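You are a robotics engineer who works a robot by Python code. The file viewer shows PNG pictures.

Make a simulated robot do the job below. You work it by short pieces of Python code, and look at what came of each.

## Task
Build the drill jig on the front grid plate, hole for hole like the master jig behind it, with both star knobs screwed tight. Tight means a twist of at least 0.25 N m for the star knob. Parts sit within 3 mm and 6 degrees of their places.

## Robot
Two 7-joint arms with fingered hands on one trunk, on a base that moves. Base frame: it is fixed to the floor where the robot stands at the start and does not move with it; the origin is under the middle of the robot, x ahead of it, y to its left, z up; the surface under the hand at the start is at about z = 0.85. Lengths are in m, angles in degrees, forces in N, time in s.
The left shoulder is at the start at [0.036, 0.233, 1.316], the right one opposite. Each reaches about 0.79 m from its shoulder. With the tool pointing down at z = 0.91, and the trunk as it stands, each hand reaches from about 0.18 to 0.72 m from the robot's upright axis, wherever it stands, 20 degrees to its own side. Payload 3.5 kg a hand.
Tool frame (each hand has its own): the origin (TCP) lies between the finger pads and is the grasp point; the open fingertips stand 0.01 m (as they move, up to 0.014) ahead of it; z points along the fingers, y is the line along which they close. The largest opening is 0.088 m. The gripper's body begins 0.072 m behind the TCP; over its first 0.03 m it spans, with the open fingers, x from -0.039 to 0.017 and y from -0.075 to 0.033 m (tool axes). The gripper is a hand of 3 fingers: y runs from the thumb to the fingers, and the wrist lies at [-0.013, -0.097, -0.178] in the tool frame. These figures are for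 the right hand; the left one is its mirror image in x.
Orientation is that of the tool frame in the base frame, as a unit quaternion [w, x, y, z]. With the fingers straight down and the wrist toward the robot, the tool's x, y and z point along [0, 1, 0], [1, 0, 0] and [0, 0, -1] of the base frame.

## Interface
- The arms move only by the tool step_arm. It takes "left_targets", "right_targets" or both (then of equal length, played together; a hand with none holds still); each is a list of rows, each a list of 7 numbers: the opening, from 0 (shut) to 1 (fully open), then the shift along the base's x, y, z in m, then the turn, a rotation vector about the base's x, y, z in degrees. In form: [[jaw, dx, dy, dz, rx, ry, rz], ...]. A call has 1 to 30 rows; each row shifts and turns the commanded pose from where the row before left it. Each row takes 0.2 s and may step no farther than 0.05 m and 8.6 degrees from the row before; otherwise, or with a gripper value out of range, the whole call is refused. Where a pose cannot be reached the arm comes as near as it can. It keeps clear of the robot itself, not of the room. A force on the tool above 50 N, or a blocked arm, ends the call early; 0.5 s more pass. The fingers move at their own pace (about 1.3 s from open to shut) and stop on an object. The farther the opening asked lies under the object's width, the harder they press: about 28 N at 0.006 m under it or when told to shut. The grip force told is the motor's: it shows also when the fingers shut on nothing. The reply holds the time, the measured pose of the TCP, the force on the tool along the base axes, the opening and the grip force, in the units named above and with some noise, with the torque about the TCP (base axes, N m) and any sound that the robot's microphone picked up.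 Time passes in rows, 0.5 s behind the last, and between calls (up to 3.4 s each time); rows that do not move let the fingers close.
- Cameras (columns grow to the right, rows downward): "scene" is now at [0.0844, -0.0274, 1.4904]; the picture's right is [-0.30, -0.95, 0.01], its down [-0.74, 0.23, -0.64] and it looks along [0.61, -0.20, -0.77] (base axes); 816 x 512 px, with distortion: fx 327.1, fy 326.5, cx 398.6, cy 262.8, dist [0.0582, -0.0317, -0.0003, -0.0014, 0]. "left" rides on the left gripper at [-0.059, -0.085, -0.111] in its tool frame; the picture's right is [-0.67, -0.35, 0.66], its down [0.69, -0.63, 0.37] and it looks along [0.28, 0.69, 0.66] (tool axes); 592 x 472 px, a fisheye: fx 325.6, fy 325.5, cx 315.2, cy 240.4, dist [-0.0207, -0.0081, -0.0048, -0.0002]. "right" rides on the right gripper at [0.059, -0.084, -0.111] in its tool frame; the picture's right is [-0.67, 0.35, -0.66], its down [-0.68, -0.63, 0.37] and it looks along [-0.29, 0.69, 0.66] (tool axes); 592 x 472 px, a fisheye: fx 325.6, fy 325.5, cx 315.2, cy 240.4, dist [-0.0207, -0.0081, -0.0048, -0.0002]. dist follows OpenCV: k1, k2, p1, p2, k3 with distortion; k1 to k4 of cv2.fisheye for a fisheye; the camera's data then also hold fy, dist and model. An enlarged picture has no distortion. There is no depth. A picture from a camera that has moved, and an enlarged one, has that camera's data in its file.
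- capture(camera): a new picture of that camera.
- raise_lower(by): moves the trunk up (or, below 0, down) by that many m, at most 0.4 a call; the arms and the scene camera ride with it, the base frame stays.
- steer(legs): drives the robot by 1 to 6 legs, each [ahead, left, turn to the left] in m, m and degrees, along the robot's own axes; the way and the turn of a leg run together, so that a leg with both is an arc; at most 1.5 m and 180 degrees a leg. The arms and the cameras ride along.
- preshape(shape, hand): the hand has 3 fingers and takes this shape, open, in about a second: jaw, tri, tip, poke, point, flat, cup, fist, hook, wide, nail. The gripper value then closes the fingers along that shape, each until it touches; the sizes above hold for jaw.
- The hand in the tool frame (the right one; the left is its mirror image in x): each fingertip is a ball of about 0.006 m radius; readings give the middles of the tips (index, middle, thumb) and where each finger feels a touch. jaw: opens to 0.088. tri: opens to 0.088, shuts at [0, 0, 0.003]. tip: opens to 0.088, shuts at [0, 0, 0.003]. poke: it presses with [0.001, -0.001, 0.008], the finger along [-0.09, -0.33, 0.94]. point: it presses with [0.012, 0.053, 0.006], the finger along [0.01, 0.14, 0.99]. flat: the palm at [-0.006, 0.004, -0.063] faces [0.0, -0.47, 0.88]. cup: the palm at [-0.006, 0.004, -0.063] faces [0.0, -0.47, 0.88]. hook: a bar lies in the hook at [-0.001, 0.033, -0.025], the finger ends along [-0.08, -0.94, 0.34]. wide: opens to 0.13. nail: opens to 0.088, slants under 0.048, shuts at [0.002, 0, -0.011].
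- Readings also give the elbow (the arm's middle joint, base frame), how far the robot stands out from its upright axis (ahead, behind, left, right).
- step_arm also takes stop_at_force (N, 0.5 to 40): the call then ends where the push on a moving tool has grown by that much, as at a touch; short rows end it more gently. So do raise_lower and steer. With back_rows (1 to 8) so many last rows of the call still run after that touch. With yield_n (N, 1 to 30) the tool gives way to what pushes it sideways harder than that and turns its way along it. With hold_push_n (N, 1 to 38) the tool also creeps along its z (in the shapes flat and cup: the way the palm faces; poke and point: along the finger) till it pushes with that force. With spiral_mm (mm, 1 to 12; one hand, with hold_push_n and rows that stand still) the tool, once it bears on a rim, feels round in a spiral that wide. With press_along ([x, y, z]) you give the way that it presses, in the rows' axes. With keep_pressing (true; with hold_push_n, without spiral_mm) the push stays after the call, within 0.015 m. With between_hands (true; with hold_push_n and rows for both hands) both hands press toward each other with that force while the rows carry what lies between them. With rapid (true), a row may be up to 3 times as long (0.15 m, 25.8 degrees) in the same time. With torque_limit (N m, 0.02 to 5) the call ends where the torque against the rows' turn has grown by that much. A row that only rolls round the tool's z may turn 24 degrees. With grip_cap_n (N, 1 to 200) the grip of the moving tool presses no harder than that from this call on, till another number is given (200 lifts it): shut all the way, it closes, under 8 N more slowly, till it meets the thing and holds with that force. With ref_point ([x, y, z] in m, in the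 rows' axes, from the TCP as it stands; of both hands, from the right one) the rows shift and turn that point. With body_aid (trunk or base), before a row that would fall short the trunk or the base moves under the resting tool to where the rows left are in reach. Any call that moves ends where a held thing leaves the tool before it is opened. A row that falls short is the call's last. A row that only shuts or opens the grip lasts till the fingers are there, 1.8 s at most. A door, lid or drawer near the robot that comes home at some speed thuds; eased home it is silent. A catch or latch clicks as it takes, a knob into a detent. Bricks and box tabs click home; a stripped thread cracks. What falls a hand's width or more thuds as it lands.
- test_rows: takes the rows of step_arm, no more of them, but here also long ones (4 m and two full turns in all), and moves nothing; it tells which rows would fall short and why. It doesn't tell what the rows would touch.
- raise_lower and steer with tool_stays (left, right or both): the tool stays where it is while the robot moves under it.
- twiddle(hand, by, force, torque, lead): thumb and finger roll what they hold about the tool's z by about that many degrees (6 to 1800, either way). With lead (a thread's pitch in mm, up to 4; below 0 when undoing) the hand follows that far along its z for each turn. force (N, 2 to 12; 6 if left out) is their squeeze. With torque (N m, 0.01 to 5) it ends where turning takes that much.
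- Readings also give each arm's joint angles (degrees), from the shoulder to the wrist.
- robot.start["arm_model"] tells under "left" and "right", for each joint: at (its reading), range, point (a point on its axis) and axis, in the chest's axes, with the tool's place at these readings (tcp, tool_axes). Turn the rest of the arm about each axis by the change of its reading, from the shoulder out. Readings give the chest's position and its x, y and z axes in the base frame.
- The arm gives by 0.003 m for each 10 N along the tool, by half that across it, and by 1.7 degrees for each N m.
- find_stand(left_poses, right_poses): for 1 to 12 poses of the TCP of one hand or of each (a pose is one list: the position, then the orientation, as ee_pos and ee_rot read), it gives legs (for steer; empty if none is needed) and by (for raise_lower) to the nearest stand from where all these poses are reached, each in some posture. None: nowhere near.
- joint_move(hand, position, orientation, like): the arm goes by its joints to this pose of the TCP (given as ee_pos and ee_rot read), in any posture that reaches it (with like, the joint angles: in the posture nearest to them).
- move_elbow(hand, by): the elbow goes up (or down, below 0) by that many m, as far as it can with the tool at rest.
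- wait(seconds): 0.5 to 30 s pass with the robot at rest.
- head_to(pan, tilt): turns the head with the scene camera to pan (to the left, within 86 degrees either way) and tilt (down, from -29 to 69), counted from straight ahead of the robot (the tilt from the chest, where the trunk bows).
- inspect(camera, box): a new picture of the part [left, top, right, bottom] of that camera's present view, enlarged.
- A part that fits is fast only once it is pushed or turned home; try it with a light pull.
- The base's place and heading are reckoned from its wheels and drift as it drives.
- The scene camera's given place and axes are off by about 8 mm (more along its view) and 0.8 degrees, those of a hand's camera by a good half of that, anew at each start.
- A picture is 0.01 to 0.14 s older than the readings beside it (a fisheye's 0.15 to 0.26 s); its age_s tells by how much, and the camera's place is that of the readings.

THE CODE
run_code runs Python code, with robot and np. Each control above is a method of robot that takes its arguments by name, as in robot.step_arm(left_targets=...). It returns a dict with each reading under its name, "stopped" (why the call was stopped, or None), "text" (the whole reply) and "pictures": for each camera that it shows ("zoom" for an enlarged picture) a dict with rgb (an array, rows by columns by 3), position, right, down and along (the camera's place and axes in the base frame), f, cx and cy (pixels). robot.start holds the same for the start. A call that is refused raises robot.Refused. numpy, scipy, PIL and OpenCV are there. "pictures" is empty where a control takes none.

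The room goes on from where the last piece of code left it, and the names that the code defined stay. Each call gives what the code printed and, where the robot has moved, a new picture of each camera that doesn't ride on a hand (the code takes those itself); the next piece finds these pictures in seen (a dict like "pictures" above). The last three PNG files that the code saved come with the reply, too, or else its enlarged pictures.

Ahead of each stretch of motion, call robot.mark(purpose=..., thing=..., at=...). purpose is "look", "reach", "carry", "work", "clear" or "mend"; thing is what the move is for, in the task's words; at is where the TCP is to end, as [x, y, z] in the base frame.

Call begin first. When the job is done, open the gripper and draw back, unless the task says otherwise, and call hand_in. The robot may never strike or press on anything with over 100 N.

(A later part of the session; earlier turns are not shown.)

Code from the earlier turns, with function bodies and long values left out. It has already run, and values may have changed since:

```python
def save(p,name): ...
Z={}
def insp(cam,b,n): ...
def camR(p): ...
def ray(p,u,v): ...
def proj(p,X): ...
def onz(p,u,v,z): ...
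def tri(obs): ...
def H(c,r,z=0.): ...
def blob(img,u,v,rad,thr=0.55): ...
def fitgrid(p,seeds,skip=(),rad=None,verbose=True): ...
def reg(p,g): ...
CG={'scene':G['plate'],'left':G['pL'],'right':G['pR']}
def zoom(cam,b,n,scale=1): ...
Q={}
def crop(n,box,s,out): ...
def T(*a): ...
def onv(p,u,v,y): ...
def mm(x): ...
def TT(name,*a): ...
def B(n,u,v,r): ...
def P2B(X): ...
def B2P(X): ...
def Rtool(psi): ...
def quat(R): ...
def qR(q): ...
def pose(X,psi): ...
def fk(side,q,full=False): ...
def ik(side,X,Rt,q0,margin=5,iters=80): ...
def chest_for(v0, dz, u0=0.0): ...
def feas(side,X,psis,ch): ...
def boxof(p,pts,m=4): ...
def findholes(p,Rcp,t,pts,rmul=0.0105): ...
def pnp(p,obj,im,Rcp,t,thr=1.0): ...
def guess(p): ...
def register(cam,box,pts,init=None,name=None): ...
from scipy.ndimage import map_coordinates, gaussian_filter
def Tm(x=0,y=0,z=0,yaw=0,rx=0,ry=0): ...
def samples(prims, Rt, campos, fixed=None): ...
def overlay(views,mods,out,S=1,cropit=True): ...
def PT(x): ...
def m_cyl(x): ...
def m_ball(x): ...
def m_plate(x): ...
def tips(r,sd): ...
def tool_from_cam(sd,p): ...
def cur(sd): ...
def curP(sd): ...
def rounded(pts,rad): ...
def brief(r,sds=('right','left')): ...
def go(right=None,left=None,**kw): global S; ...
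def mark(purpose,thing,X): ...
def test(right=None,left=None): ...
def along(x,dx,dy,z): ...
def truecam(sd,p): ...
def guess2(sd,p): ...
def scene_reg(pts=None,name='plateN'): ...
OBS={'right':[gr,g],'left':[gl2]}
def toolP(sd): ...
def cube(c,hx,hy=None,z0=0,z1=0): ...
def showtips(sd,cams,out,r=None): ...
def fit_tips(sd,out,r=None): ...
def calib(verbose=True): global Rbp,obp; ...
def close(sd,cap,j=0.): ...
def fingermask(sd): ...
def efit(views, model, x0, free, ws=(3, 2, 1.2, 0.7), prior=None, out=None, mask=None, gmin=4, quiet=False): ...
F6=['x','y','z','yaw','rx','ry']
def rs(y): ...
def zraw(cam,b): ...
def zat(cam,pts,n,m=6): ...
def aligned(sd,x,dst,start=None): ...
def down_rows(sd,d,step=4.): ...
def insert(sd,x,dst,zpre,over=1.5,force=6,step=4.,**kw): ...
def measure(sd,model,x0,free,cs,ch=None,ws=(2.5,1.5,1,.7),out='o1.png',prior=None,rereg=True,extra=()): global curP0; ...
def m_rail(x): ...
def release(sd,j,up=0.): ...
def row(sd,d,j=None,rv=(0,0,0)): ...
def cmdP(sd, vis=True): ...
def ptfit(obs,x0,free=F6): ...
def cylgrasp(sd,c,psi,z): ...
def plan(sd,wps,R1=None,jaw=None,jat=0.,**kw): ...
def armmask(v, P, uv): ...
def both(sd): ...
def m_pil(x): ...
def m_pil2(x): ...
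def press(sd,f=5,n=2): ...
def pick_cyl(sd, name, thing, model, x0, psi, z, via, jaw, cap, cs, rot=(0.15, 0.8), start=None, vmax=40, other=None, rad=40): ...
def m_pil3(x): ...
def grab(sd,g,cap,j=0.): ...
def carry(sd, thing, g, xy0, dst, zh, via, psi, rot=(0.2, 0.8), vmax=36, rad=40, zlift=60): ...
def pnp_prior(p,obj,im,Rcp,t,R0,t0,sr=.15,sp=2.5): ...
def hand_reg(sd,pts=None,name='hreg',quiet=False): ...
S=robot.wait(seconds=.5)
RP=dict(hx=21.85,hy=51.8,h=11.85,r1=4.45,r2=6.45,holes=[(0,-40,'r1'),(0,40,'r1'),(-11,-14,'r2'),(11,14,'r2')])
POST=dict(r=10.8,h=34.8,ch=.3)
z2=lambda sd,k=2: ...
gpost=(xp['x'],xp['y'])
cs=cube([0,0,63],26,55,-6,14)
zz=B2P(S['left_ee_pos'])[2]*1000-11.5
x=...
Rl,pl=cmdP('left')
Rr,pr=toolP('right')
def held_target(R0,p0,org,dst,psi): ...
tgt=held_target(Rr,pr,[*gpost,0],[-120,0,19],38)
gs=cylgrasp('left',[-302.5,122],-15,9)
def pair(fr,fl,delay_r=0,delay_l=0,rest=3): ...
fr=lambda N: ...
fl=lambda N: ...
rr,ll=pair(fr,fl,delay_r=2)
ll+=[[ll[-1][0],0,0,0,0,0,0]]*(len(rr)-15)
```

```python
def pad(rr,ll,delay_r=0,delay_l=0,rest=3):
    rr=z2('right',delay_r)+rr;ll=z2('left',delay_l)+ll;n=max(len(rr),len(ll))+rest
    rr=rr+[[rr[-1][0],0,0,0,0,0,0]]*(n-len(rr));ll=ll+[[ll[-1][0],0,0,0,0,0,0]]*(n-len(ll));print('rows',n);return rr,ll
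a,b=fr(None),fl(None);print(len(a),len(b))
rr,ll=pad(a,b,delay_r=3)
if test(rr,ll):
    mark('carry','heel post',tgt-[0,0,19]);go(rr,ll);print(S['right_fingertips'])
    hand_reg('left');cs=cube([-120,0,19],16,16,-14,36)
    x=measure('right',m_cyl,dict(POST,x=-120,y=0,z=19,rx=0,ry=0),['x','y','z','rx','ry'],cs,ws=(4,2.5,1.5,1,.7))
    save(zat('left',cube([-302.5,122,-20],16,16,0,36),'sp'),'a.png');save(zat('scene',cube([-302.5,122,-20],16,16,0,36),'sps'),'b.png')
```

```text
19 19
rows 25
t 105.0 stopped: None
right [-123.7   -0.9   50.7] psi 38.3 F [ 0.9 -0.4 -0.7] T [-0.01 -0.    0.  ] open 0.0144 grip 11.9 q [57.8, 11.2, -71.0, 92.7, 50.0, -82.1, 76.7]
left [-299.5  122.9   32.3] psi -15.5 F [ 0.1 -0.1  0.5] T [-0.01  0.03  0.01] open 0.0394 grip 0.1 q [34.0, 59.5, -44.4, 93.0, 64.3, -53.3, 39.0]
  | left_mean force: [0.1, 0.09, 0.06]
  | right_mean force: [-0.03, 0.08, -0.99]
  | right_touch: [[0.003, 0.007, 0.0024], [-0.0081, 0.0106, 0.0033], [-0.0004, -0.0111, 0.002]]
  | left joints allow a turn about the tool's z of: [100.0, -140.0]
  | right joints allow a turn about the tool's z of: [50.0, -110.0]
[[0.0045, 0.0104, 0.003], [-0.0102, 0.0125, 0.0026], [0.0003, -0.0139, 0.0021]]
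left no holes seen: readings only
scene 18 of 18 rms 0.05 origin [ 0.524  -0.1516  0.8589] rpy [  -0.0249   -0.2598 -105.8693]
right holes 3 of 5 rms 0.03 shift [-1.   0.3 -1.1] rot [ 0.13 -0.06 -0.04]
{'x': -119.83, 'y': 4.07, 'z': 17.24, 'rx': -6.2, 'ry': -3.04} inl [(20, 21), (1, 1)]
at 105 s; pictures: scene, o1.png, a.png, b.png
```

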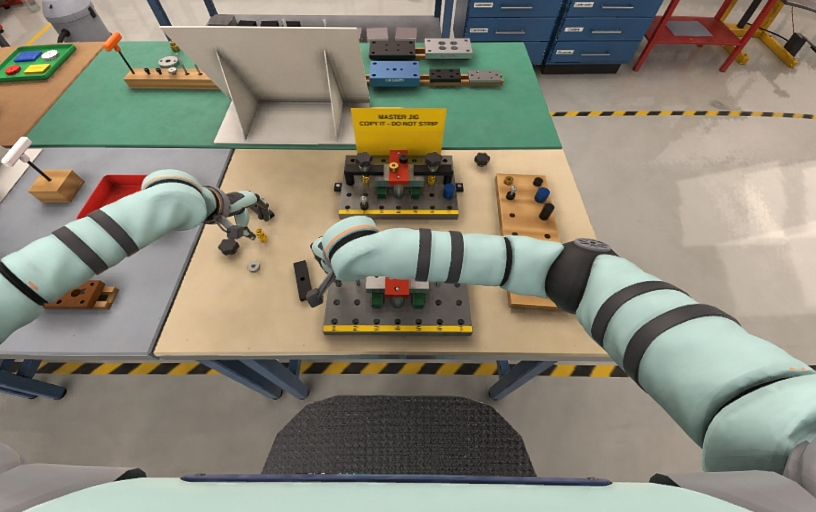

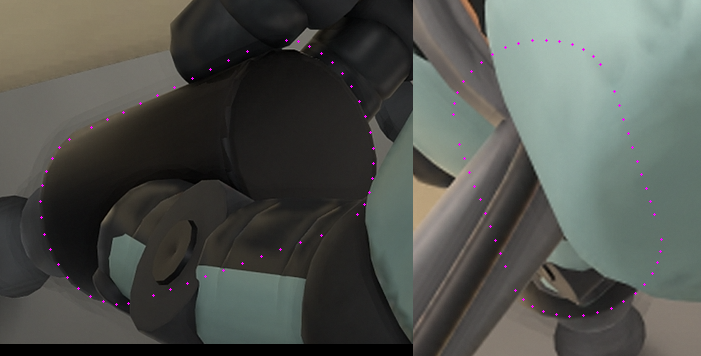

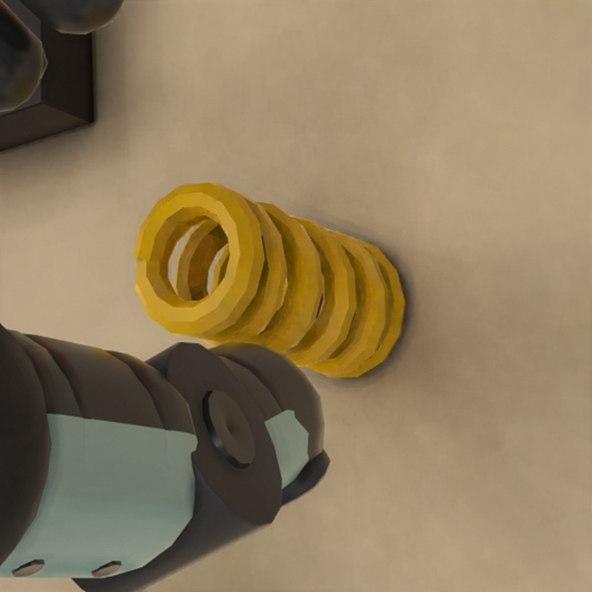

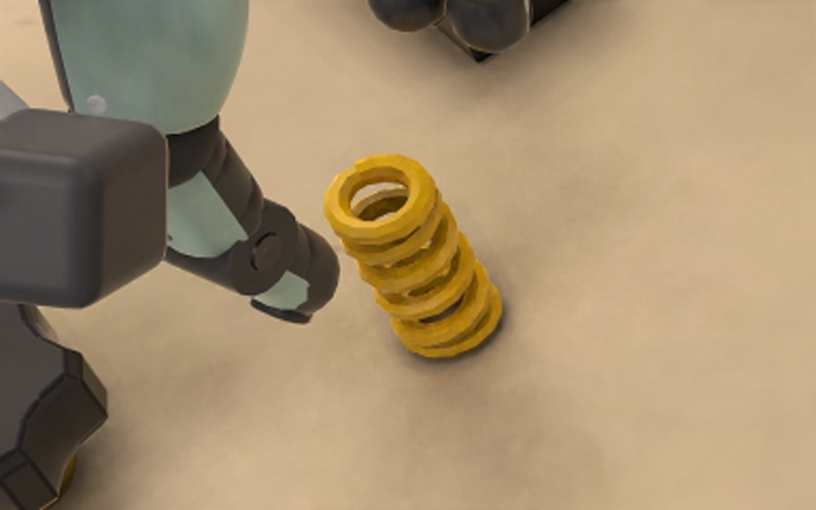

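```python
def m_post(x): return [('circ',0,0,0,x['r'],'near'),('circ',0,0,x['h'],x['r']-.4,'all'),('side',0,0,0,x['h'],x['r']),('circ',0,0,-12.3,5.95,'near')],PT(x)
cs=cube([-121,0,19],16,16,-19,36)
vs=[zat('right',cs,'a'),zat('scene',cube([-121,0,0],18,18,0,25),'b')]
print(toolP('right')[1])
x=efit(vs,m_post,dict(POST,x=-122,y=0,z=19,rx=0,ry=0),['x','y','z','rx','ry'],ws=(3,2,1.2,.7),prior=dict(rx=1,ry=1,z=1),mask=both('right'),out='o1.png')
overlay(vs,[m_post(x),([('circ',0,0,0,6.5,'all')],Tm(-120,0,0))],'o2.png',cropit=False);save(Z['b'],'b.png')
```

```text
[-124.3108   -0.1541   49.7047]
{'x': -119.74, 'y': -2.1, 'z': 24.49, 'rx': -2.39, 'ry': -0.44} inl [(36, 53), (9, 11)]
at 105 s; pictures: o1.png, o2.png, b.png
```

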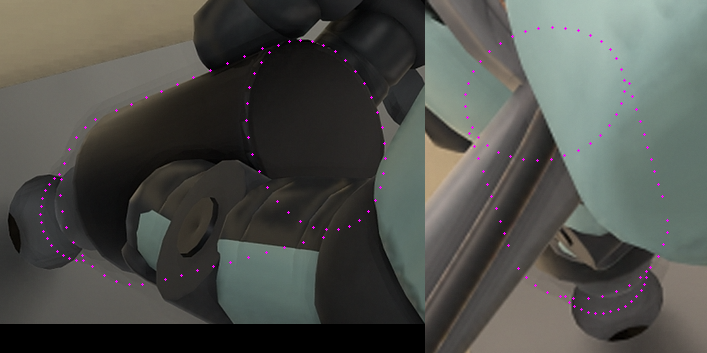

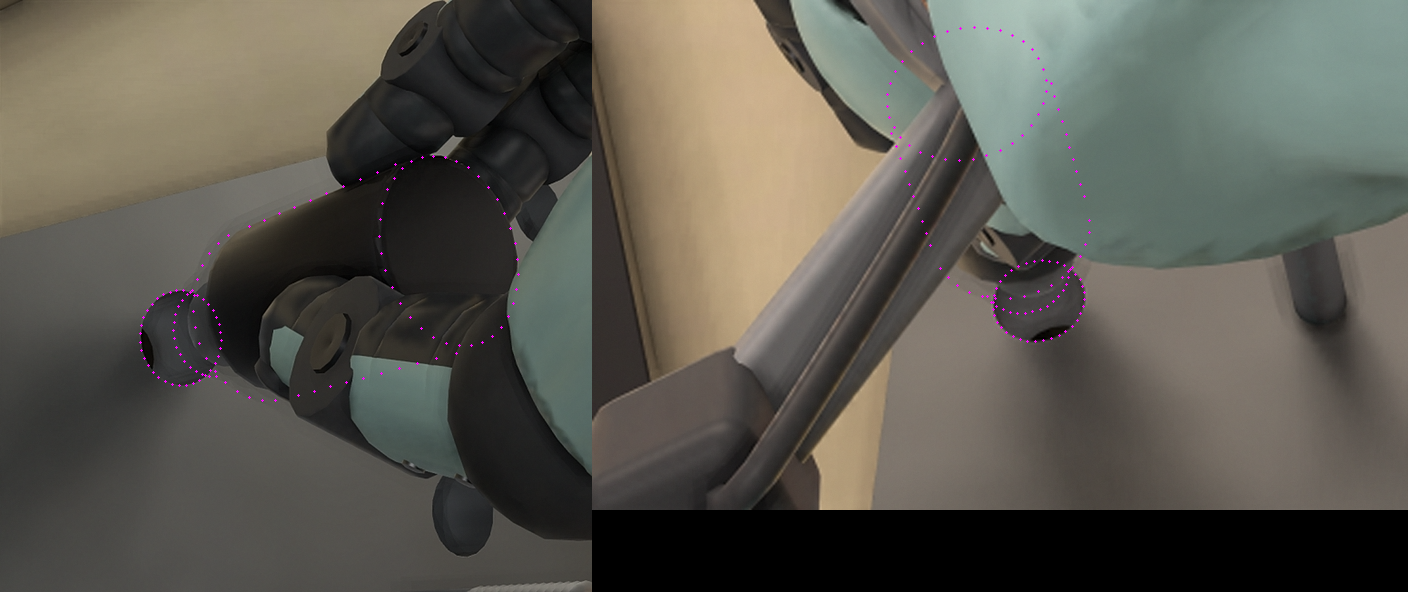

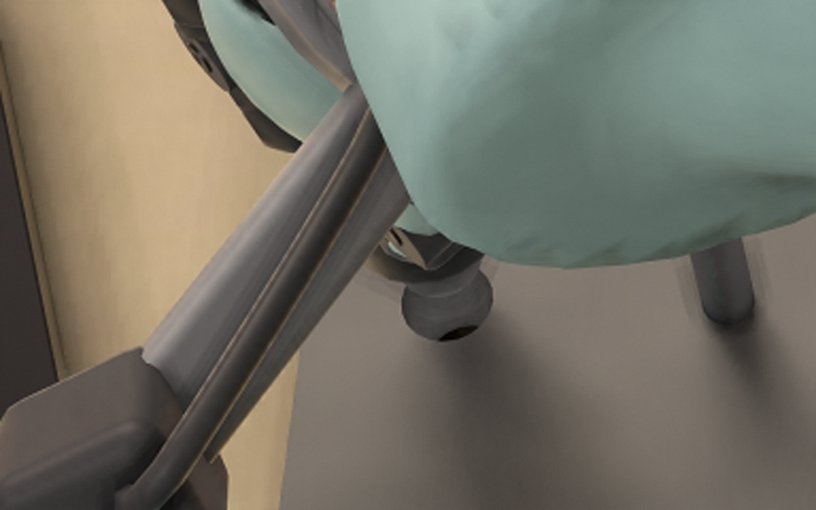

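```python
def score(views,model,x,mask):
    # mean edge strength right on the model's outline
    tot=0;n=0
    for v in views:
        im=80*np.log(gaussian_filter(v['rgb'].astype(float),(1,1,0))+25);P,D,vis=samples(*model(x),v['position']);uv=proj(v,P);tg=proj(v,P+D*1e-4)-uv;tg/=np.linalg.norm(tg,axis=1)[:,None];nn=np.c_[-tg[:,1],tg[:,0]]
        h,w=im.shape[:2];ok=vis&mask(v,P,uv)&(uv[:,0]>3)&(uv[:,0]<w-4)&(uv[:,1]>3)&(uv[:,1]<h-4)
        f=lambda q:np.stack([map_coordinates(im[...,c],[q[:,1],q[:,0]],order=1,mode='nearest') for c in range(3)],-1)
        g=np.linalg.norm(f(uv+2.5*nn)-f(uv-2.5*nn),axis=1);tot+=np.minimum(g,25)[ok].sum()
    return tot
def mfit(views,model,x0,free,mask,prior=None,d=2.5,out='o1.png',ws=(2,1.2,.7)):
    res=[]
    for dx in(-d,0,d):
        for dy in(-d,0,d):
            x=efit(views,model,dict(x0,x=x0['x']+dx,y=x0['y']+dy),free,ws=ws,prior=prior,mask=mask,quiet=True);res.append((score(views,model,x,mask),x))
    res.sort(key=lambda r:-r[0])
    for s_,x in res[:4]: print(round(s_),{k:round(x[k],2) for k in free})
    if out: overlay(views,[model(res[0][1])],out)
    return res[0][1]
x=mfit(vs,m_post,dict(POST,x=-122,y=2,z=19.6,rx=0,ry=0),['x','y','rx','ry'],both('right'),prior=dict(rx=2,ry=2))
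```

```text
1181 {'x': -120.25, 'y': 3.07, 'rx': -1.85, 'ry': -0.46}
1178 {'x': -120.25, 'y': 3.07, 'rx': -1.89, 'ry': -0.48}
1175 {'x': -120.25, 'y': 3.07, 'rx': -1.92, 'ry': -0.49}
1175 {'x': -120.24, 'y': 3.07, 'rx': -1.93, 'ry': -0.5}
at 105 s; pictures: o1.png
```

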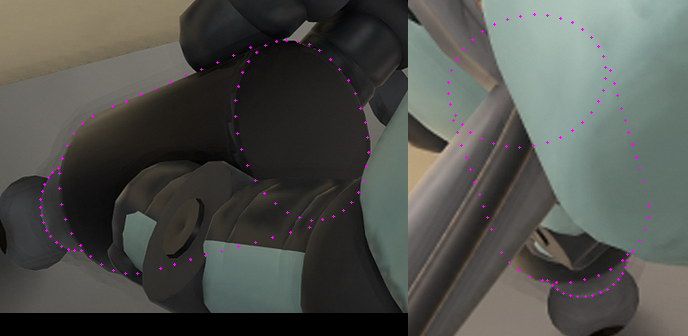

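```python
def seat(sd,x,dst,zpre,force=5,over=2,step=4,pf=5):
    z0=B2P(S[sd+'_ee_pos'])[2]*1000-(x['z']-dst['z'])
    R0,p0=toolP(sd);R1,p1=aligned(sd,x,dict(dst,z=zpre))
    rows=plan(sd,[p1],R1,start=(R0,p0),vmax=3.5,wmax=2.5)+z2(sd,1)+down_rows(sd,zpre-dst['z']+over,step)
    go(**{sd:rows},stop_at_force=force)
    left=B2P(S[sd+'_ee_pos'])[2]*1000-z0;print('above seat %.1f'%left)
    if left<4.5 and pf:
        press(sd,pf,3);left=B2P(S[sd+'_ee_pos'])[2]*1000-z0;print('above seat %.1f'%left)
    return left
mark('carry','heel post',[-124,-3,30])
lf=seat('right',x,dict(x=-120,y=0,z=0,yaw=0),17)
scene_reg();hand_reg('right');print(toolP('right')[1])
vs=[zat('right',cube([-120,0,0],16,16,-2,36+lf),'a'),zat('scene',cube([-121,0,0],18,18,0,25),'b')]
x=mfit(vs,m_cyl,dict(POST,x=-120,y=0,z=max(lf,0),rx=0,ry=0),['x','y','rx','ry'],both('right'),prior=dict(rx=2,ry=2),d=1.5)
```

```text
t 107.4 stopped: stopped in row 8 (right hand): the force on the tool changed by as much as was asked; the commanded pose now lies on the row's line, as far along as the tool got
right [-123.8   -3.5   30.3] psi 38.0 F [-0.2 -0.1 -0.1] T [ 0.02  0.04 -0.01] open 0.0144 grip 11.6 q [55.4, 10.7, -73.2, 91.8, 44.1, -79.7, 77.4]
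  | right_touch: [[0.0033, 0.0077, 0.004], [-0.0074, 0.0102, 0.003], [-0.0004, -0.0108, 0.0017]]
  | right joints allow a turn about the tool's z of: [50.0, -120.0]
  | stopped in row 8 (right hand): the force on the tool changed by as much as was asked; the commanded pose now lies on the row's line, as far along as the tool got
above seat -0.8
t 108.2 stopped: None
right [-123.8   -3.9   29.9] psi 38.0 F [-0.3  1.9  4.5] T [-0.01 -0.01  0.01] open 0.0144 grip 11.5 q [55.3, 10.7, -73.2, 91.8, 43.9, -79.7, 77.4]
  | left_mean force: [0.12, -0.29, 0.15]
  | right_mean force: [1.09, 0.07, 3.2]
  | right_touch: [[0.0029, 0.0068, 0.0031], [-0.008, 0.0095, 0.0029], [-0.0024, -0.0097, 0.0016]]
  | right joints allow a turn about the tool's z of: [50.0, -120.0]
above seat -1.2
scene 18 of 18 rms 0.05 origin [ 0.5241 -0.1516  0.859 ] rpy [  -0.0221   -0.2584 -105.8664]
right holes 3 of 4 rms 0.02 shift [ 0.4  1.3 -1. ] rot [ 0.02 -0.07 -0.02]
[-123.8372   -4.1282   29.1126]
501 {'x': -119.67, 'y': -0.27, 'rx': -1.11, 'ry': -0.4}
500 {'x': -119.67, 'y': -0.26, 'rx': -1.07, 'ry': -0.4}
498 {'x': -119.68, 'y': -0.25, 'rx': -1.06, 'ry': -0.39}
498 {'x': -119.67, 'y': -0.26, 'rx': -1.07, 'ry': -0.37}
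at 108 s; pictures: scene, o1.png
```

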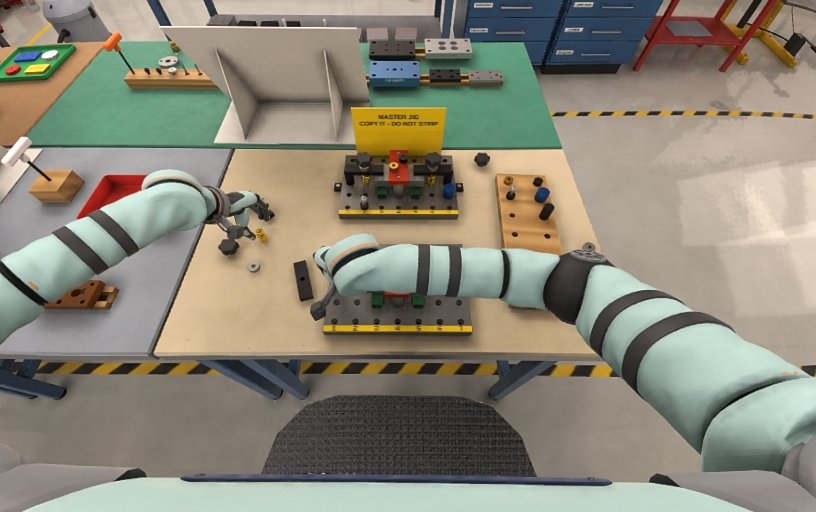

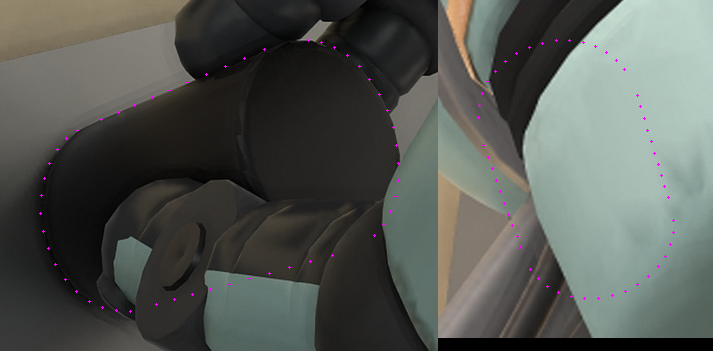

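```python
def m_spr(x): return [('circ',0,0,x['h']-.8,x['r'],'far'),('circ',0,0,x['h']-.8,x['ri'],'near'),('circ',0,0,x['h']-.8,x['ri'],'far'),('circ',0,0,.8,x['r'],'near'),('side',0,0,1,x['h']-1,x['r'])],PT(x)
hand_reg('left');cs=cube([-302.5,122,-20],16,16,0,36);zat('left',cs,'sp');zat('scene',cs,'sps')
sp=efit([Q['sps'],Q['l1L'],Q['l1'],Q['l2']],m_spr,dict(x=-302.5,y=122,z=-20,h=34.5,r=8.7,ri=5),['x','y','h','r','ri'],out='o1.png')
sp2=efit([Q['sp']],m_spr,sp,['x','y'],out='o2.png',mask=both('left'),ws=(4,2.5,1.5,1))
sp3=efit([Q['sp']],m_spr,sp2,['x','y','h','r','ri'],mask=both('left'),ws=(1.5,1,.7))
print(toolP('left')[1])
```

```text
left no holes seen: readings only
{'x': -303.35, 'y': 122.9, 'h': 33.1, 'r': 7.8, 'ri': 3.82} inl [(40, 81), (52, 73), (55, 84), (48, 81)]
{'x': -303.55, 'y': 123.31} inl [(44, 75)]
{'x': -304.05, 'y': 123.88, 'h': 32.34, 'r': 8.32, 'ri': 4.2} inl [(54, 74)]
[-297.9358  121.3062   31.9729]
at 108 s; pictures: o1.png, o2.png
```

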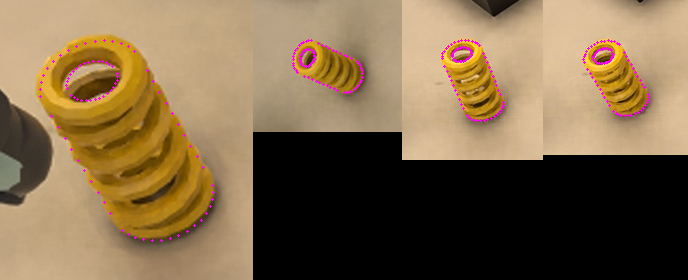

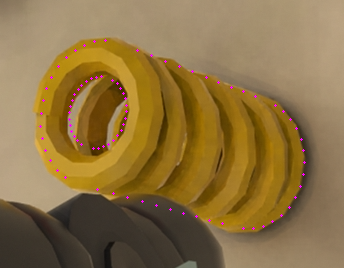

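```python
mark('clear','heel post',[-124,-4,90]);release('right',.45)
hand_reg('right');Rr,pr=cmdP('right');hand_reg('left');Rl,pl=toolP('left')
g=cylgrasp('right',[331.9,176.6],35,30);gs=cylgrasp('left',[-303.8,123.5],-15,7)
rr=plan('right',[pr+[0,0,70],[120,80,105],g+[0,0,60],g+[0,0,20]],35,start=(Rr,pr),rad=40,vmax=44)
ll=plan('left',[gs+[0,0,16],gs],-15,start=(Rl,pl),rad=8,vmax=7)
rr,ll=pad(rr,ll,delay_l=6,rest=2)
if test(rr,ll):
    mark('reach','heel post and spring',g);go(rr,ll)
    scene_reg();hand_reg('right');hand_reg('left');print(toolP('right')[1],toolP('left')[1],gs)
    cs=cube([332,177,0],14,14,0,36)
    xp=efit([zat('right',cs,'a'),zat('scene',cs,'b')],m_cyl,dict(POST,x=331.9,y=176.6,z=0),['x','y'],mask=both('right'),out='o1.png')
    SPR=dict(h=33,r=8.3,ri=4.4)
    sp2=efit([zat('left',cube([-303.5,123,-20],16,16,0,36),'sp')],m_spr,dict(SPR,x=-303.8,y=123.5,z=-20),['x','y'],out='o2.png',mask=both('left'),ws=(3,2,1.2,.8))
```

```text
t 110.0 stopped: None
right [-123.7   -3.8   29.8] psi 38.0 F [-0.7 -0.3 -0.1] T [0.   0.   0.02] open 0.0382 grip 0.1 q [55.3, 10.7, -73.2, 91.8, 44.0, -79.6, 77.3]
  | left_mean force: [0.21, -0.27, -0.1]
  | right_mean force: [0.44, 0.13, 0.24]
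  | right joints allow a turn about the tool's z of: [50.0, -120.0]
right holes 4 of 5 rms 0.04 shift [ 0.5  1.2 -1.3] rot [ 0.08 -0.03 -0.02]
left no holes seen: readings only
rows 20
t 114.8 stopped: None
right [329.6 173.5  49.1] psi 35.0 F [ 0.6  0.6 -0.1] T [-0.01  0.02 -0.01] open 0.0387 grip 0.1 q [46.4, 56.3, -49.4, 69.7, 100.5, -51.4, -11.0]
left [-302.6  124.4    8.2] psi -15.0 F [ 1.5  0.5 -0.2] T [-0.01  0.01 -0.02] open 0.0394 grip 0.2 q [33.3, 57.3, -45.3, 88.7, 63.0, -50.5, 36.3]
  | left_mean force: [0.11, 0.07, -0.07]
  | right_mean force: [-0.18, -0.04, 0.02]
  | left joints allow a turn about the tool's z of: [90.0, -140.0]
  | right joints allow a turn about the tool's z of: [150.0, -40.0]
scene 33 of 34 rms 0.07 origin [ 0.5241 -0.1516  0.859 ] rpy [  -0.0435   -0.2744 -105.8745]
right holes 4 of 4 rms 0.07 shift [ 2.1 -0.9 -1.8] rot [ 0.13 -0.01  0.01]
left no holes seen: readings only
[331.7982 174.1713  48.4356] [-303.6634  124.0684    5.645 ] [-302.5443  123.1635    7.    ]
{'x': 332.1, 'y': 176.83} inl [(43, 45), (47, 51)]
{'x': -305.34, 'y': 123.03} inl [(51, 83)]
at 115 s; pictures: scene, o1.png, o2.png
```

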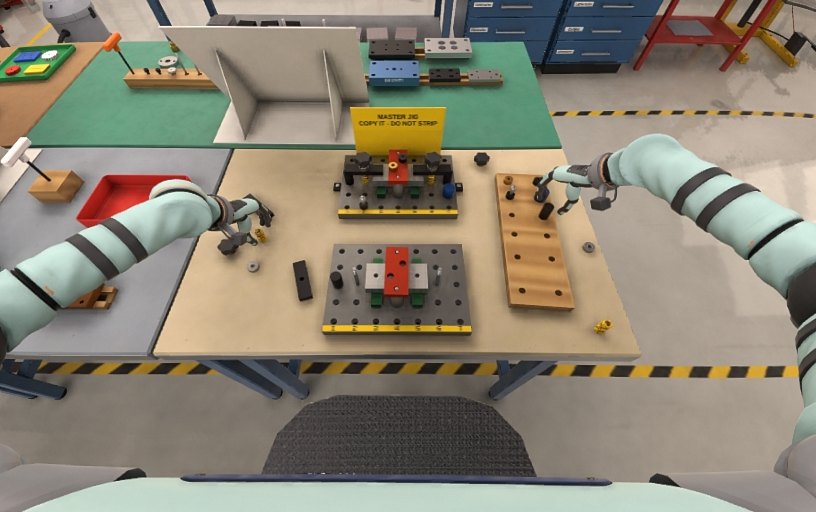

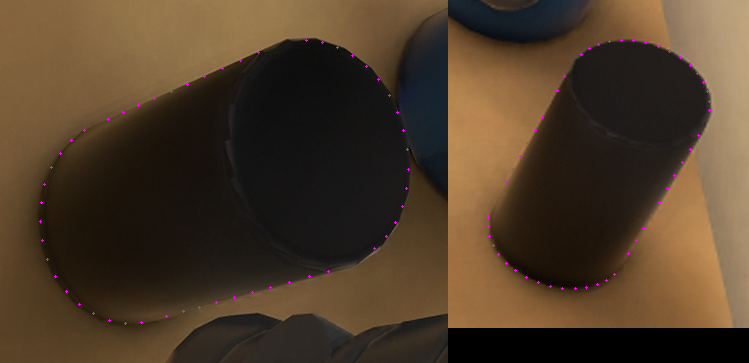

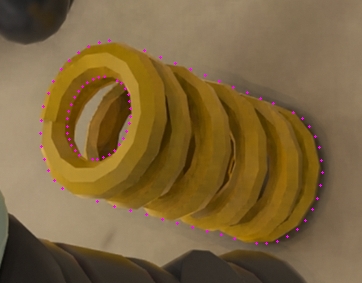

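```python
def cylgrasp(sd,c,psi,z):
    R=Rtool(psi);return np.array([c[0],c[1],z])+R[:,0]*(1.3 if sd=='right' else -1.3)+R[:,1]*.8
g=cylgrasp('right',[xp['x'],xp['y']],35,30);gpost=(xp['x'],xp['y'])
go(plan('right',[g],start=toolP('right'),vmax=8))
go([row('right',[0,0,0],0)],[row('left',[0,0,0],0)],grip_cap_n=9);print(S['right_fingertips'],S['left_fingertips'])
hand_reg('left');Rl,pl=toolP('left')
sp2=efit([zat('left',cube([-303.5,123,-20],16,16,0,36),'sp')],m_spr,dict(sp2),['x','y'],out='o2.png',mask=both('left'),ws=(3,2,1.2,.8))
tgt=held_target(Rl,pl,[sp2['x'],sp2['y'],-20],[-80,0,66],0);print(tgt)
ll=plan('left',[pl+[0,0,70],[-170,45,118],tgt+[0,0,22],tgt],0,start=(Rl,pl),rad=40,rot=(.2,.8),vmax=34)+z2('left',3)
if S['left_opening']>.005 and test(left=ll):
    mark('carry','spring',tgt-[0,0,66]);go(left=ll);print(S['left_fingertips'])
    scene_reg();hand_reg('left');hand_reg('right');cs=cube([-80,0,66],16,16,-22,36);print(toolP('left')[1])
    vs=[zat('left',cs,'a'),zat('scene',cs,'b'),zat('right',cs,'c')]
    for k in 'abc':save(Z[k],k+'.png')
```

```text
t 115.9 stopped: None
right [328.4 176.4  29.7] psi 35.0 F [-0.8 -0.2  0.4] T [-0.01 -0.03  0.01] open 0.0387 grip 0.2 q [46.0, 53.5, -49.3, 66.0, 100.2, -50.2, -13.9]
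  | right joints allow a turn about the tool's z of: [140.0, -40.0]
t 118.2 stopped: None
right [328.6 176.3  29.6] psi 35.0 F [-0.1 -0.8 -0.2] T [-0.01  0.03  0.04] open 0.0141 grip 9.2 q [45.9, 53.5, -49.3, 66.1, 100.1, -50.2, -13.9]
left [-302.5  124.4    8.3] psi -15.0 F [-0.6 -0.3  0.2] T [0.03 0.01 0.01] open 0.0075 grip 7.6 q [33.3, 57.3, -45.2, 88.7, 63.0, -50.5, 36.3]
  | left_mean force: [0.12, 0.07, 0.11]
  | left_touch: [[-0.0056, 0.004, 0.0035], [0.0073, 0.0031, 0.0024], [0.0001, -0.0114, 0.0028]]
  | right_mean force: [0.09, -0.01, 0.08]
  | right_touch: [[0.0031, 0.0071, 0.0031], [-0.0086, 0.0068, 0.003], [-0.0005, -0.0136, 0.0021]]
  | left joints allow a turn about the tool's z of: [90.0, -140.0]
  | right joints allow a turn about the tool's z of: [140.0, -40.0]
[[0.0046, 0.0104, 0.0029], [-0.0102, 0.0095, 0.0023], [0.0006, -0.0178, 0.0022]] [[-0.0063, 0.0079, 0.0043], [0.0085, 0.0055, 0.0028], [0.0009, -0.0144, 0.0027]]
left no holes seen: readings only
{'x': -305.11, 'y': 123.9} inl [(37, 62)]
[-78.5993   0.5103  91.7413]
t 122.0 stopped: None
left [-77.6   1.2  94. ] psi -0.1 F [-0.9  0.2 -0.4] T [-0.    0.01 -0.03] open 0.0056 grip 9.2 q [43.4, 36.9, -57.8, 124.7, 59.5, -119.5, 116.5]
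  | left_mean force: [0.17, 0.02, -0.25]
  | left_touch: [[-0.0055, 0.0053, 0.0035], [0.0056, 0.0024, 0.0026], [-0.0017, -0.0107, 0.0033]]
  | right_mean force: [0.36, 0.4, 0.1]
  | right_touch: [[0.0027, 0.0071, 0.0027], [-0.0067, 0.0068, 0.0031], [0.0008, -0.0132, 0.0036]]
  | left joints allow a turn about the tool's z of: [320.0, -20.0]
[[-0.0063, 0.0079, 0.0043], [0.0085, 0.0055, 0.0028], [0.0007, -0.014, 0.0033]]
scene 29 of 29 rms 0.09 origin [ 0.5241 -0.1516  0.859 ] rpy [  -0.0457   -0.2739 -105.8683]
left holes 14 of 16 rms 0.26 shift [ 0.2 -1.5  1.4] rot [ 0.18  0.05 -0.16]
right no holes seen: readings only
[-76.6005   0.5901  93.3035]
Traceback (most recent call last):
  File "code84", line 14, in <module>
    vs=[zat('left',cs,'a'),zat('scene',cs,'b'),zat('right',cs,'c')]
                                               ~~~^^^^^^^^^^^^^^^^
  File "code41", line 5, in zat
    p=zraw(cam,boxof(Q[cam+'N'],np.array(pts)/1000,m));Z[n]=p;Q[n]=reg(p,CG[cam]);return Q[n]
  File "code41", line 3, in zraw
    p=dict(robot.inspect(camera=cam,box=[int(round(x)) for x in b])['pictures']['zoom']);p['cx']-=.5;p['cy']-=.5;return p
           ~~~~~~~~~~~~~^^^^^^^^^^^^^^^^^^^^^^^^^^^^^^^^^^^^^^^^^^^
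Refused: -64 is not a number from 0 to 472
at 122 s; pictures: scene, o2.png
```

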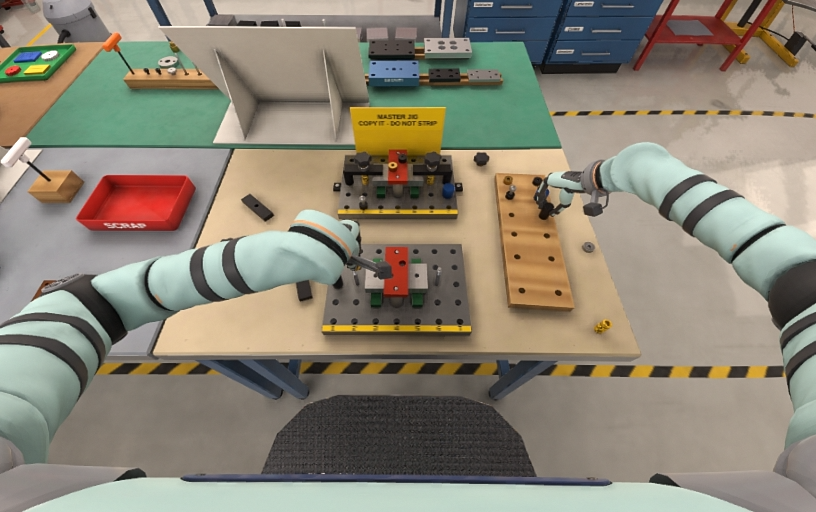

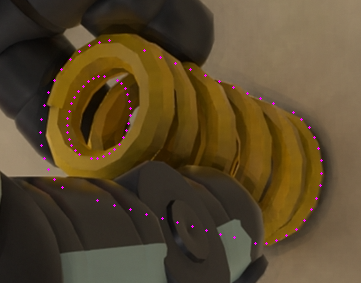

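```python
x=mfit([Q['a'],Q['b']],m_spr,dict(SPR,x=-78,y=-1,z=67.5,rx=0,ry=0),['x','y','z','rx','ry'],both('left'),prior=dict(rx=4,ry=4,z=1),d=2)
save(Z['a'],'a.png');save(Z['b'],'b.png')
```

```text
1926 {'x': -76.56, 'y': -0.26, 'z': 67.47, 'rx': -0.64, 'ry': 1.48}
1926 {'x': -76.54, 'y': -0.29, 'z': 67.57, 'rx': -0.57, 'ry': 1.56}
1664 {'x': -76.32, 'y': -0.15, 'z': 68.04, 'rx': 2.6, 'ry': 0.79}
1495 {'x': -76.05, 'y': -0.4, 'z': 68.31, 'rx': 2.19, 'ry': -2.03}
at 122 s; pictures: o1.png, a.png, b.png
```

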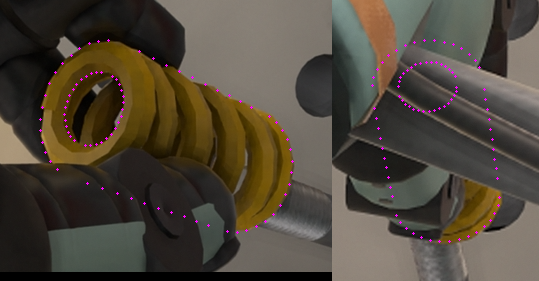

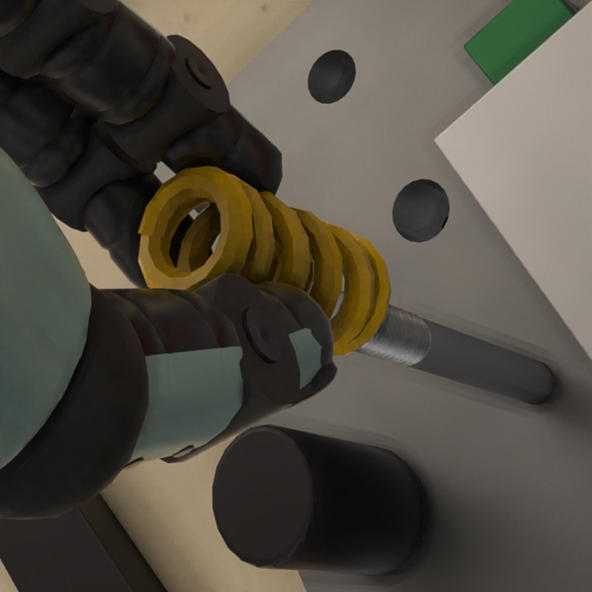

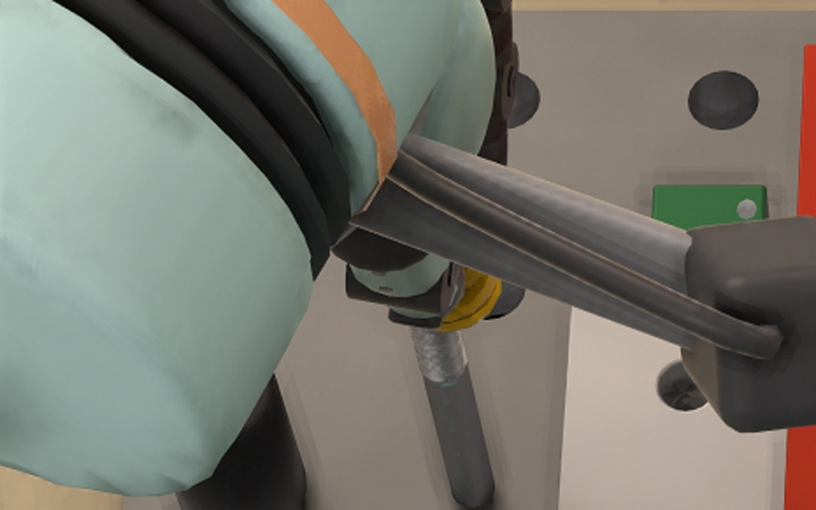

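```python
lf=seat('left',x,dict(x=-80,y=0,z=0,yaw=0),65,force=4,over=1,step=5,pf=0)
scene_reg();hand_reg('left');print(toolP('left')[1])
cs=cube([-80,0,max(lf,0)],16,16,-10,36);vs=[zat('left',cs,'a'),zat('scene',cs,'b')]
x=mfit(vs,m_spr,dict(SPR,x=-80,y=0,z=max(lf,0),rx=0,ry=0),['x','y','z','rx','ry'],both('left'),prior=dict(rx=4,ry=4,z=1),d=1.5);save(Z['a'],'a.png')
```

```text
t 126.2 stopped: stopped in row 17 (left hand): the force on the tool changed by as much as was asked; the commanded pose now lies on the row's line, as far along as the tool got
left [-83.2   1.1  27. ] psi -0.1 F [1.  0.9 1.5] T [-0.   -0.02  0.  ] open 0.0067 grip 8.8 q [38.2, 37.5, -63.9, 118.0, 43.4, -102.9, 110.8]
  | left_touch: [[-0.0042, 0.0048, 0.0044], [0.0058, 0.0027, 0.0031], [0.0004, -0.0099, 0.003]]
  | right_touch: [[0.0029, 0.0073, 0.0036], [-0.0069, 0.0068, 0.003], [-0.0005, -0.0131, 0.0023]]
  | left joints allow a turn about the tool's z of: [70.0, -60.0]
  | stopped in row 17 (left hand): the force on the tool changed by as much as was asked; the commanded pose now lies on the row's line, as far along as the tool got
above seat 0.5
scene 23 of 23 rms 0.06 origin [ 0.5242 -0.1517  0.859 ] rpy [  -0.0158   -0.2843 -105.8681]
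left holes 5 of 7 rms 0.17 shift [ 1.4 -0.7 -0.7] rot [ 0.07  0.06 -0.12]
[-80.6155  -0.1218  26.1079]
1456 {'x': -81.01, 'y': -0.0, 'z': 0.25, 'rx': 0.52, 'ry': 0.66}
1454 {'x': -81.01, 'y': 0.01, 'z': 0.22, 'rx': 0.51, 'ry': 0.65}
1453 {'x': -80.99, 'y': -0.01, 'z': 0.23, 'rx': 0.49, 'ry': 0.6}
1453 {'x': -81.01, 'y': 0.03, 'z': 0.19, 'rx': 0.53, 'ry': 0.64}
at 126 s; pictures: scene, o1.png, a.png
```

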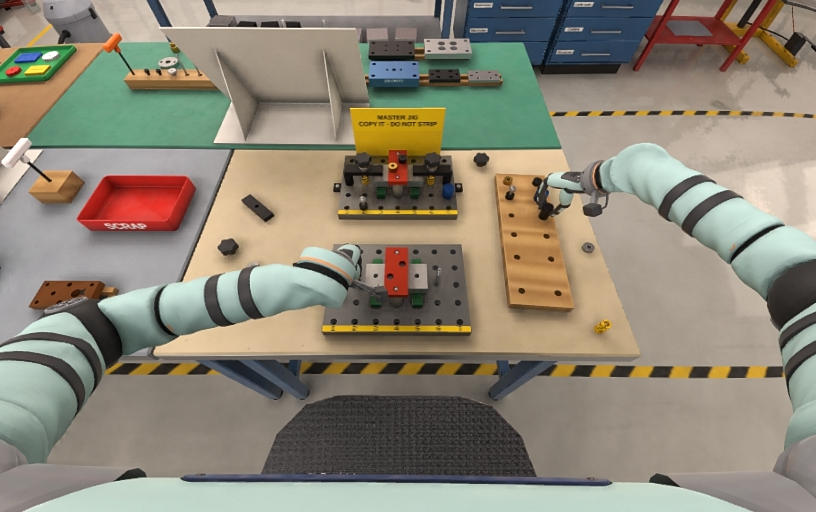

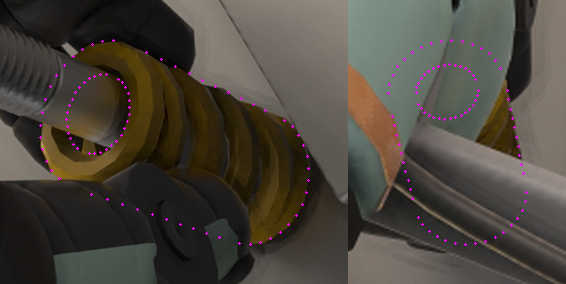

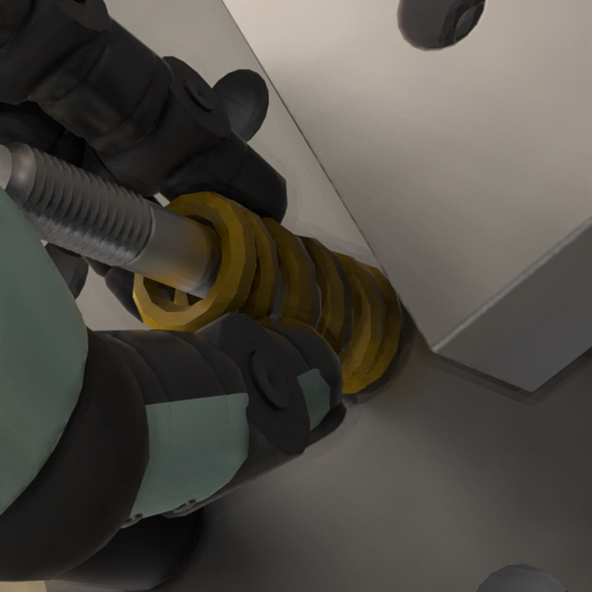

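```python
mark('clear','spring',[-80,0,90]);release('left',.42)
hand_reg('left');Rl,pl=cmdP('left');hand_reg('right');Rr,pr=toolP('right')
ST=dict(hx=44.6,hy=12.85,h=11.85,r1=4.45,holes=[(0,0,'r1')])
SB=dict(ST,x=-197.7,y=16.6,z=-20,yaw=-71.95)
def flatgrasp(sd,x,psi,z): return np.array([x['x'],x['y'],z])+Rtool(psi)[:,0]*(1.0 if sd=='right' else -1.0)+Rtool(psi)[:,1]*1.0
gb=flatgrasp('left',SB,-71.95,-8.5)
tgt=held_target(Rr,pr,[*gpost,0],[120,0,19],35)
rr=plan('right',[pr+[0,0,62],tgt+[0,0,48],tgt],35,start=(Rr,pr),rad=40,vmax=36)
ll=plan('left',[pl+[0,0,72],gb+[0,0,105],gb+[0,0,26]],-71.95,start=(Rl,pl),rad=32,rot=(.22,.95),vmax=36,jaw=.55,jat=.35)
rr,ll=pad(rr,ll,delay_r=4)
if test(rr,ll):
    mark('carry','heel post',tgt-[0,0,19]);go(rr,ll);print(S['right_fingertips'])
    scene_reg();hand_reg('left');hand_reg('right');print(toolP('right')[1]);cs=cube([120,0,19],16,16,-19,36)
    vs=[zat('right',cs,'a'),zat('scene',cs,'b')];zt=toolP('right')[1][2]-(pr[2]-0)
    x=mfit(vs,m_post,dict(POST,x=120,y=0,z=zt,rx=0,ry=0),['x','y','z','rx','ry'],both('right'),prior=dict(rx=2,ry=2,z=.5))
    cs=cube([-197.7,16.6,-20],30,50,0,12)
    SB=efit([zat('left',cs,'c'),zat('scene',cs,'d')],m_plate,SB,['x','y','yaw'],mask=both('left'),out='o2.png');print(toolP('left')[1])
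```

```text
t 127.6 stopped: None
left [-83.5   0.8  26.6] psi -0.1 F [0.3 0.1 0.3] T [ 0.02  0.01 -0.01] open 0.0362 grip 0.1 q [38.2, 37.5, -63.9, 118.0, 43.4, -102.9, 110.7]
  | left_mean force: [0.19, -0.46, 0.66]
  | right_mean force: [-0.06, -0.11, 0.72]
  | right_touch: [[0.0032, 0.0072, 0.0044], [-0.0069, 0.0066, 0.0024], [-0.0002, -0.0128, 0.0033]]
  | left joints allow a turn about the tool's z of: [70.0, -60.0]
left holes 7 of 7 rms 6.24 shift [1.5 1.1 2.6] rot [-0.6   0.18 -0.06]
right holes 3 of 3 rms 0.11 shift [ 0.1 -0.5 -1.2] rot [ 0.09  0.15 -0.16]
rows 22
t 132.2 stopped: None
right [115.5  -0.4  50.8] psi 35.1 F [ 0.4 -0.3 -1.1] T [ 0.01 -0.01  0.03] open 0.0111 grip 9.0 q [39.4, 51.4, -59.5, 120.8, 52.9, -70.6, 61.1]
left [-198.9   15.5   17.2] psi -71.8 F [ 0.  -0.4 -0.1] T [ 0.02  0.04 -0.01] open 0.0464 grip 0.1 q [39.9, 62.9, -60.6, 101.0, 103.3, -47.3, -27.4]
  | left_mean force: [-0.31, -0.16, -0.07]
  | right_mean force: [0.05, 0.0, -1.18]
  | right_touch: [[0.0029, 0.0065, 0.0046], [-0.0084, 0.007, 0.003], [0.0, -0.0129, 0.0036]]
  | left joints allow a turn about the tool's z of: [220.0, -160.0]
  | right joints allow a turn about the tool's z of: [90.0, -280.0]
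[[0.0054, 0.0102, 0.0037], [-0.0089, 0.009, 0.0024], [-0.0007, -0.0168, 0.0031]]
scene 30 of 31 rms 0.08 origin [ 0.5241 -0.1516  0.859 ] rpy [  -0.0339   -0.2631 -105.8702]
left holes 10 of 10 rms 0.11 shift [-1.7  0.4  0.2] rot [ 0.27  0.03 -0.05]
right holes 13 of 13 rms 0.18 shift [ 0.2  1.3 -0.1] rot [ 0.05 -0.04 -0.01]
[116.9531  -0.3307  50.1657]
2273 {'x': 121.1, 'y': -1.51, 'z': 20.76, 'rx': -0.36, 'ry': -1.74}
2270 {'x': 121.1, 'y': -1.51, 'z': 20.75, 'rx': -0.34, 'ry': -1.74}
2262 {'x': 121.08, 'y': -1.48, 'z': 20.75, 'rx': -0.29, 'ry': -1.69}
2260 {'x': 121.07, 'y': -1.47, 'z': 20.75, 'rx': -0.27, 'ry': -1.69}
{'x': -197.66, 'y': 16.65, 'yaw': -71.96} inl [(84, 97), (105, 119)]
[-199.7719   15.7562   15.5445]
at 132 s; pictures: scene, o1.png, o2.png
```

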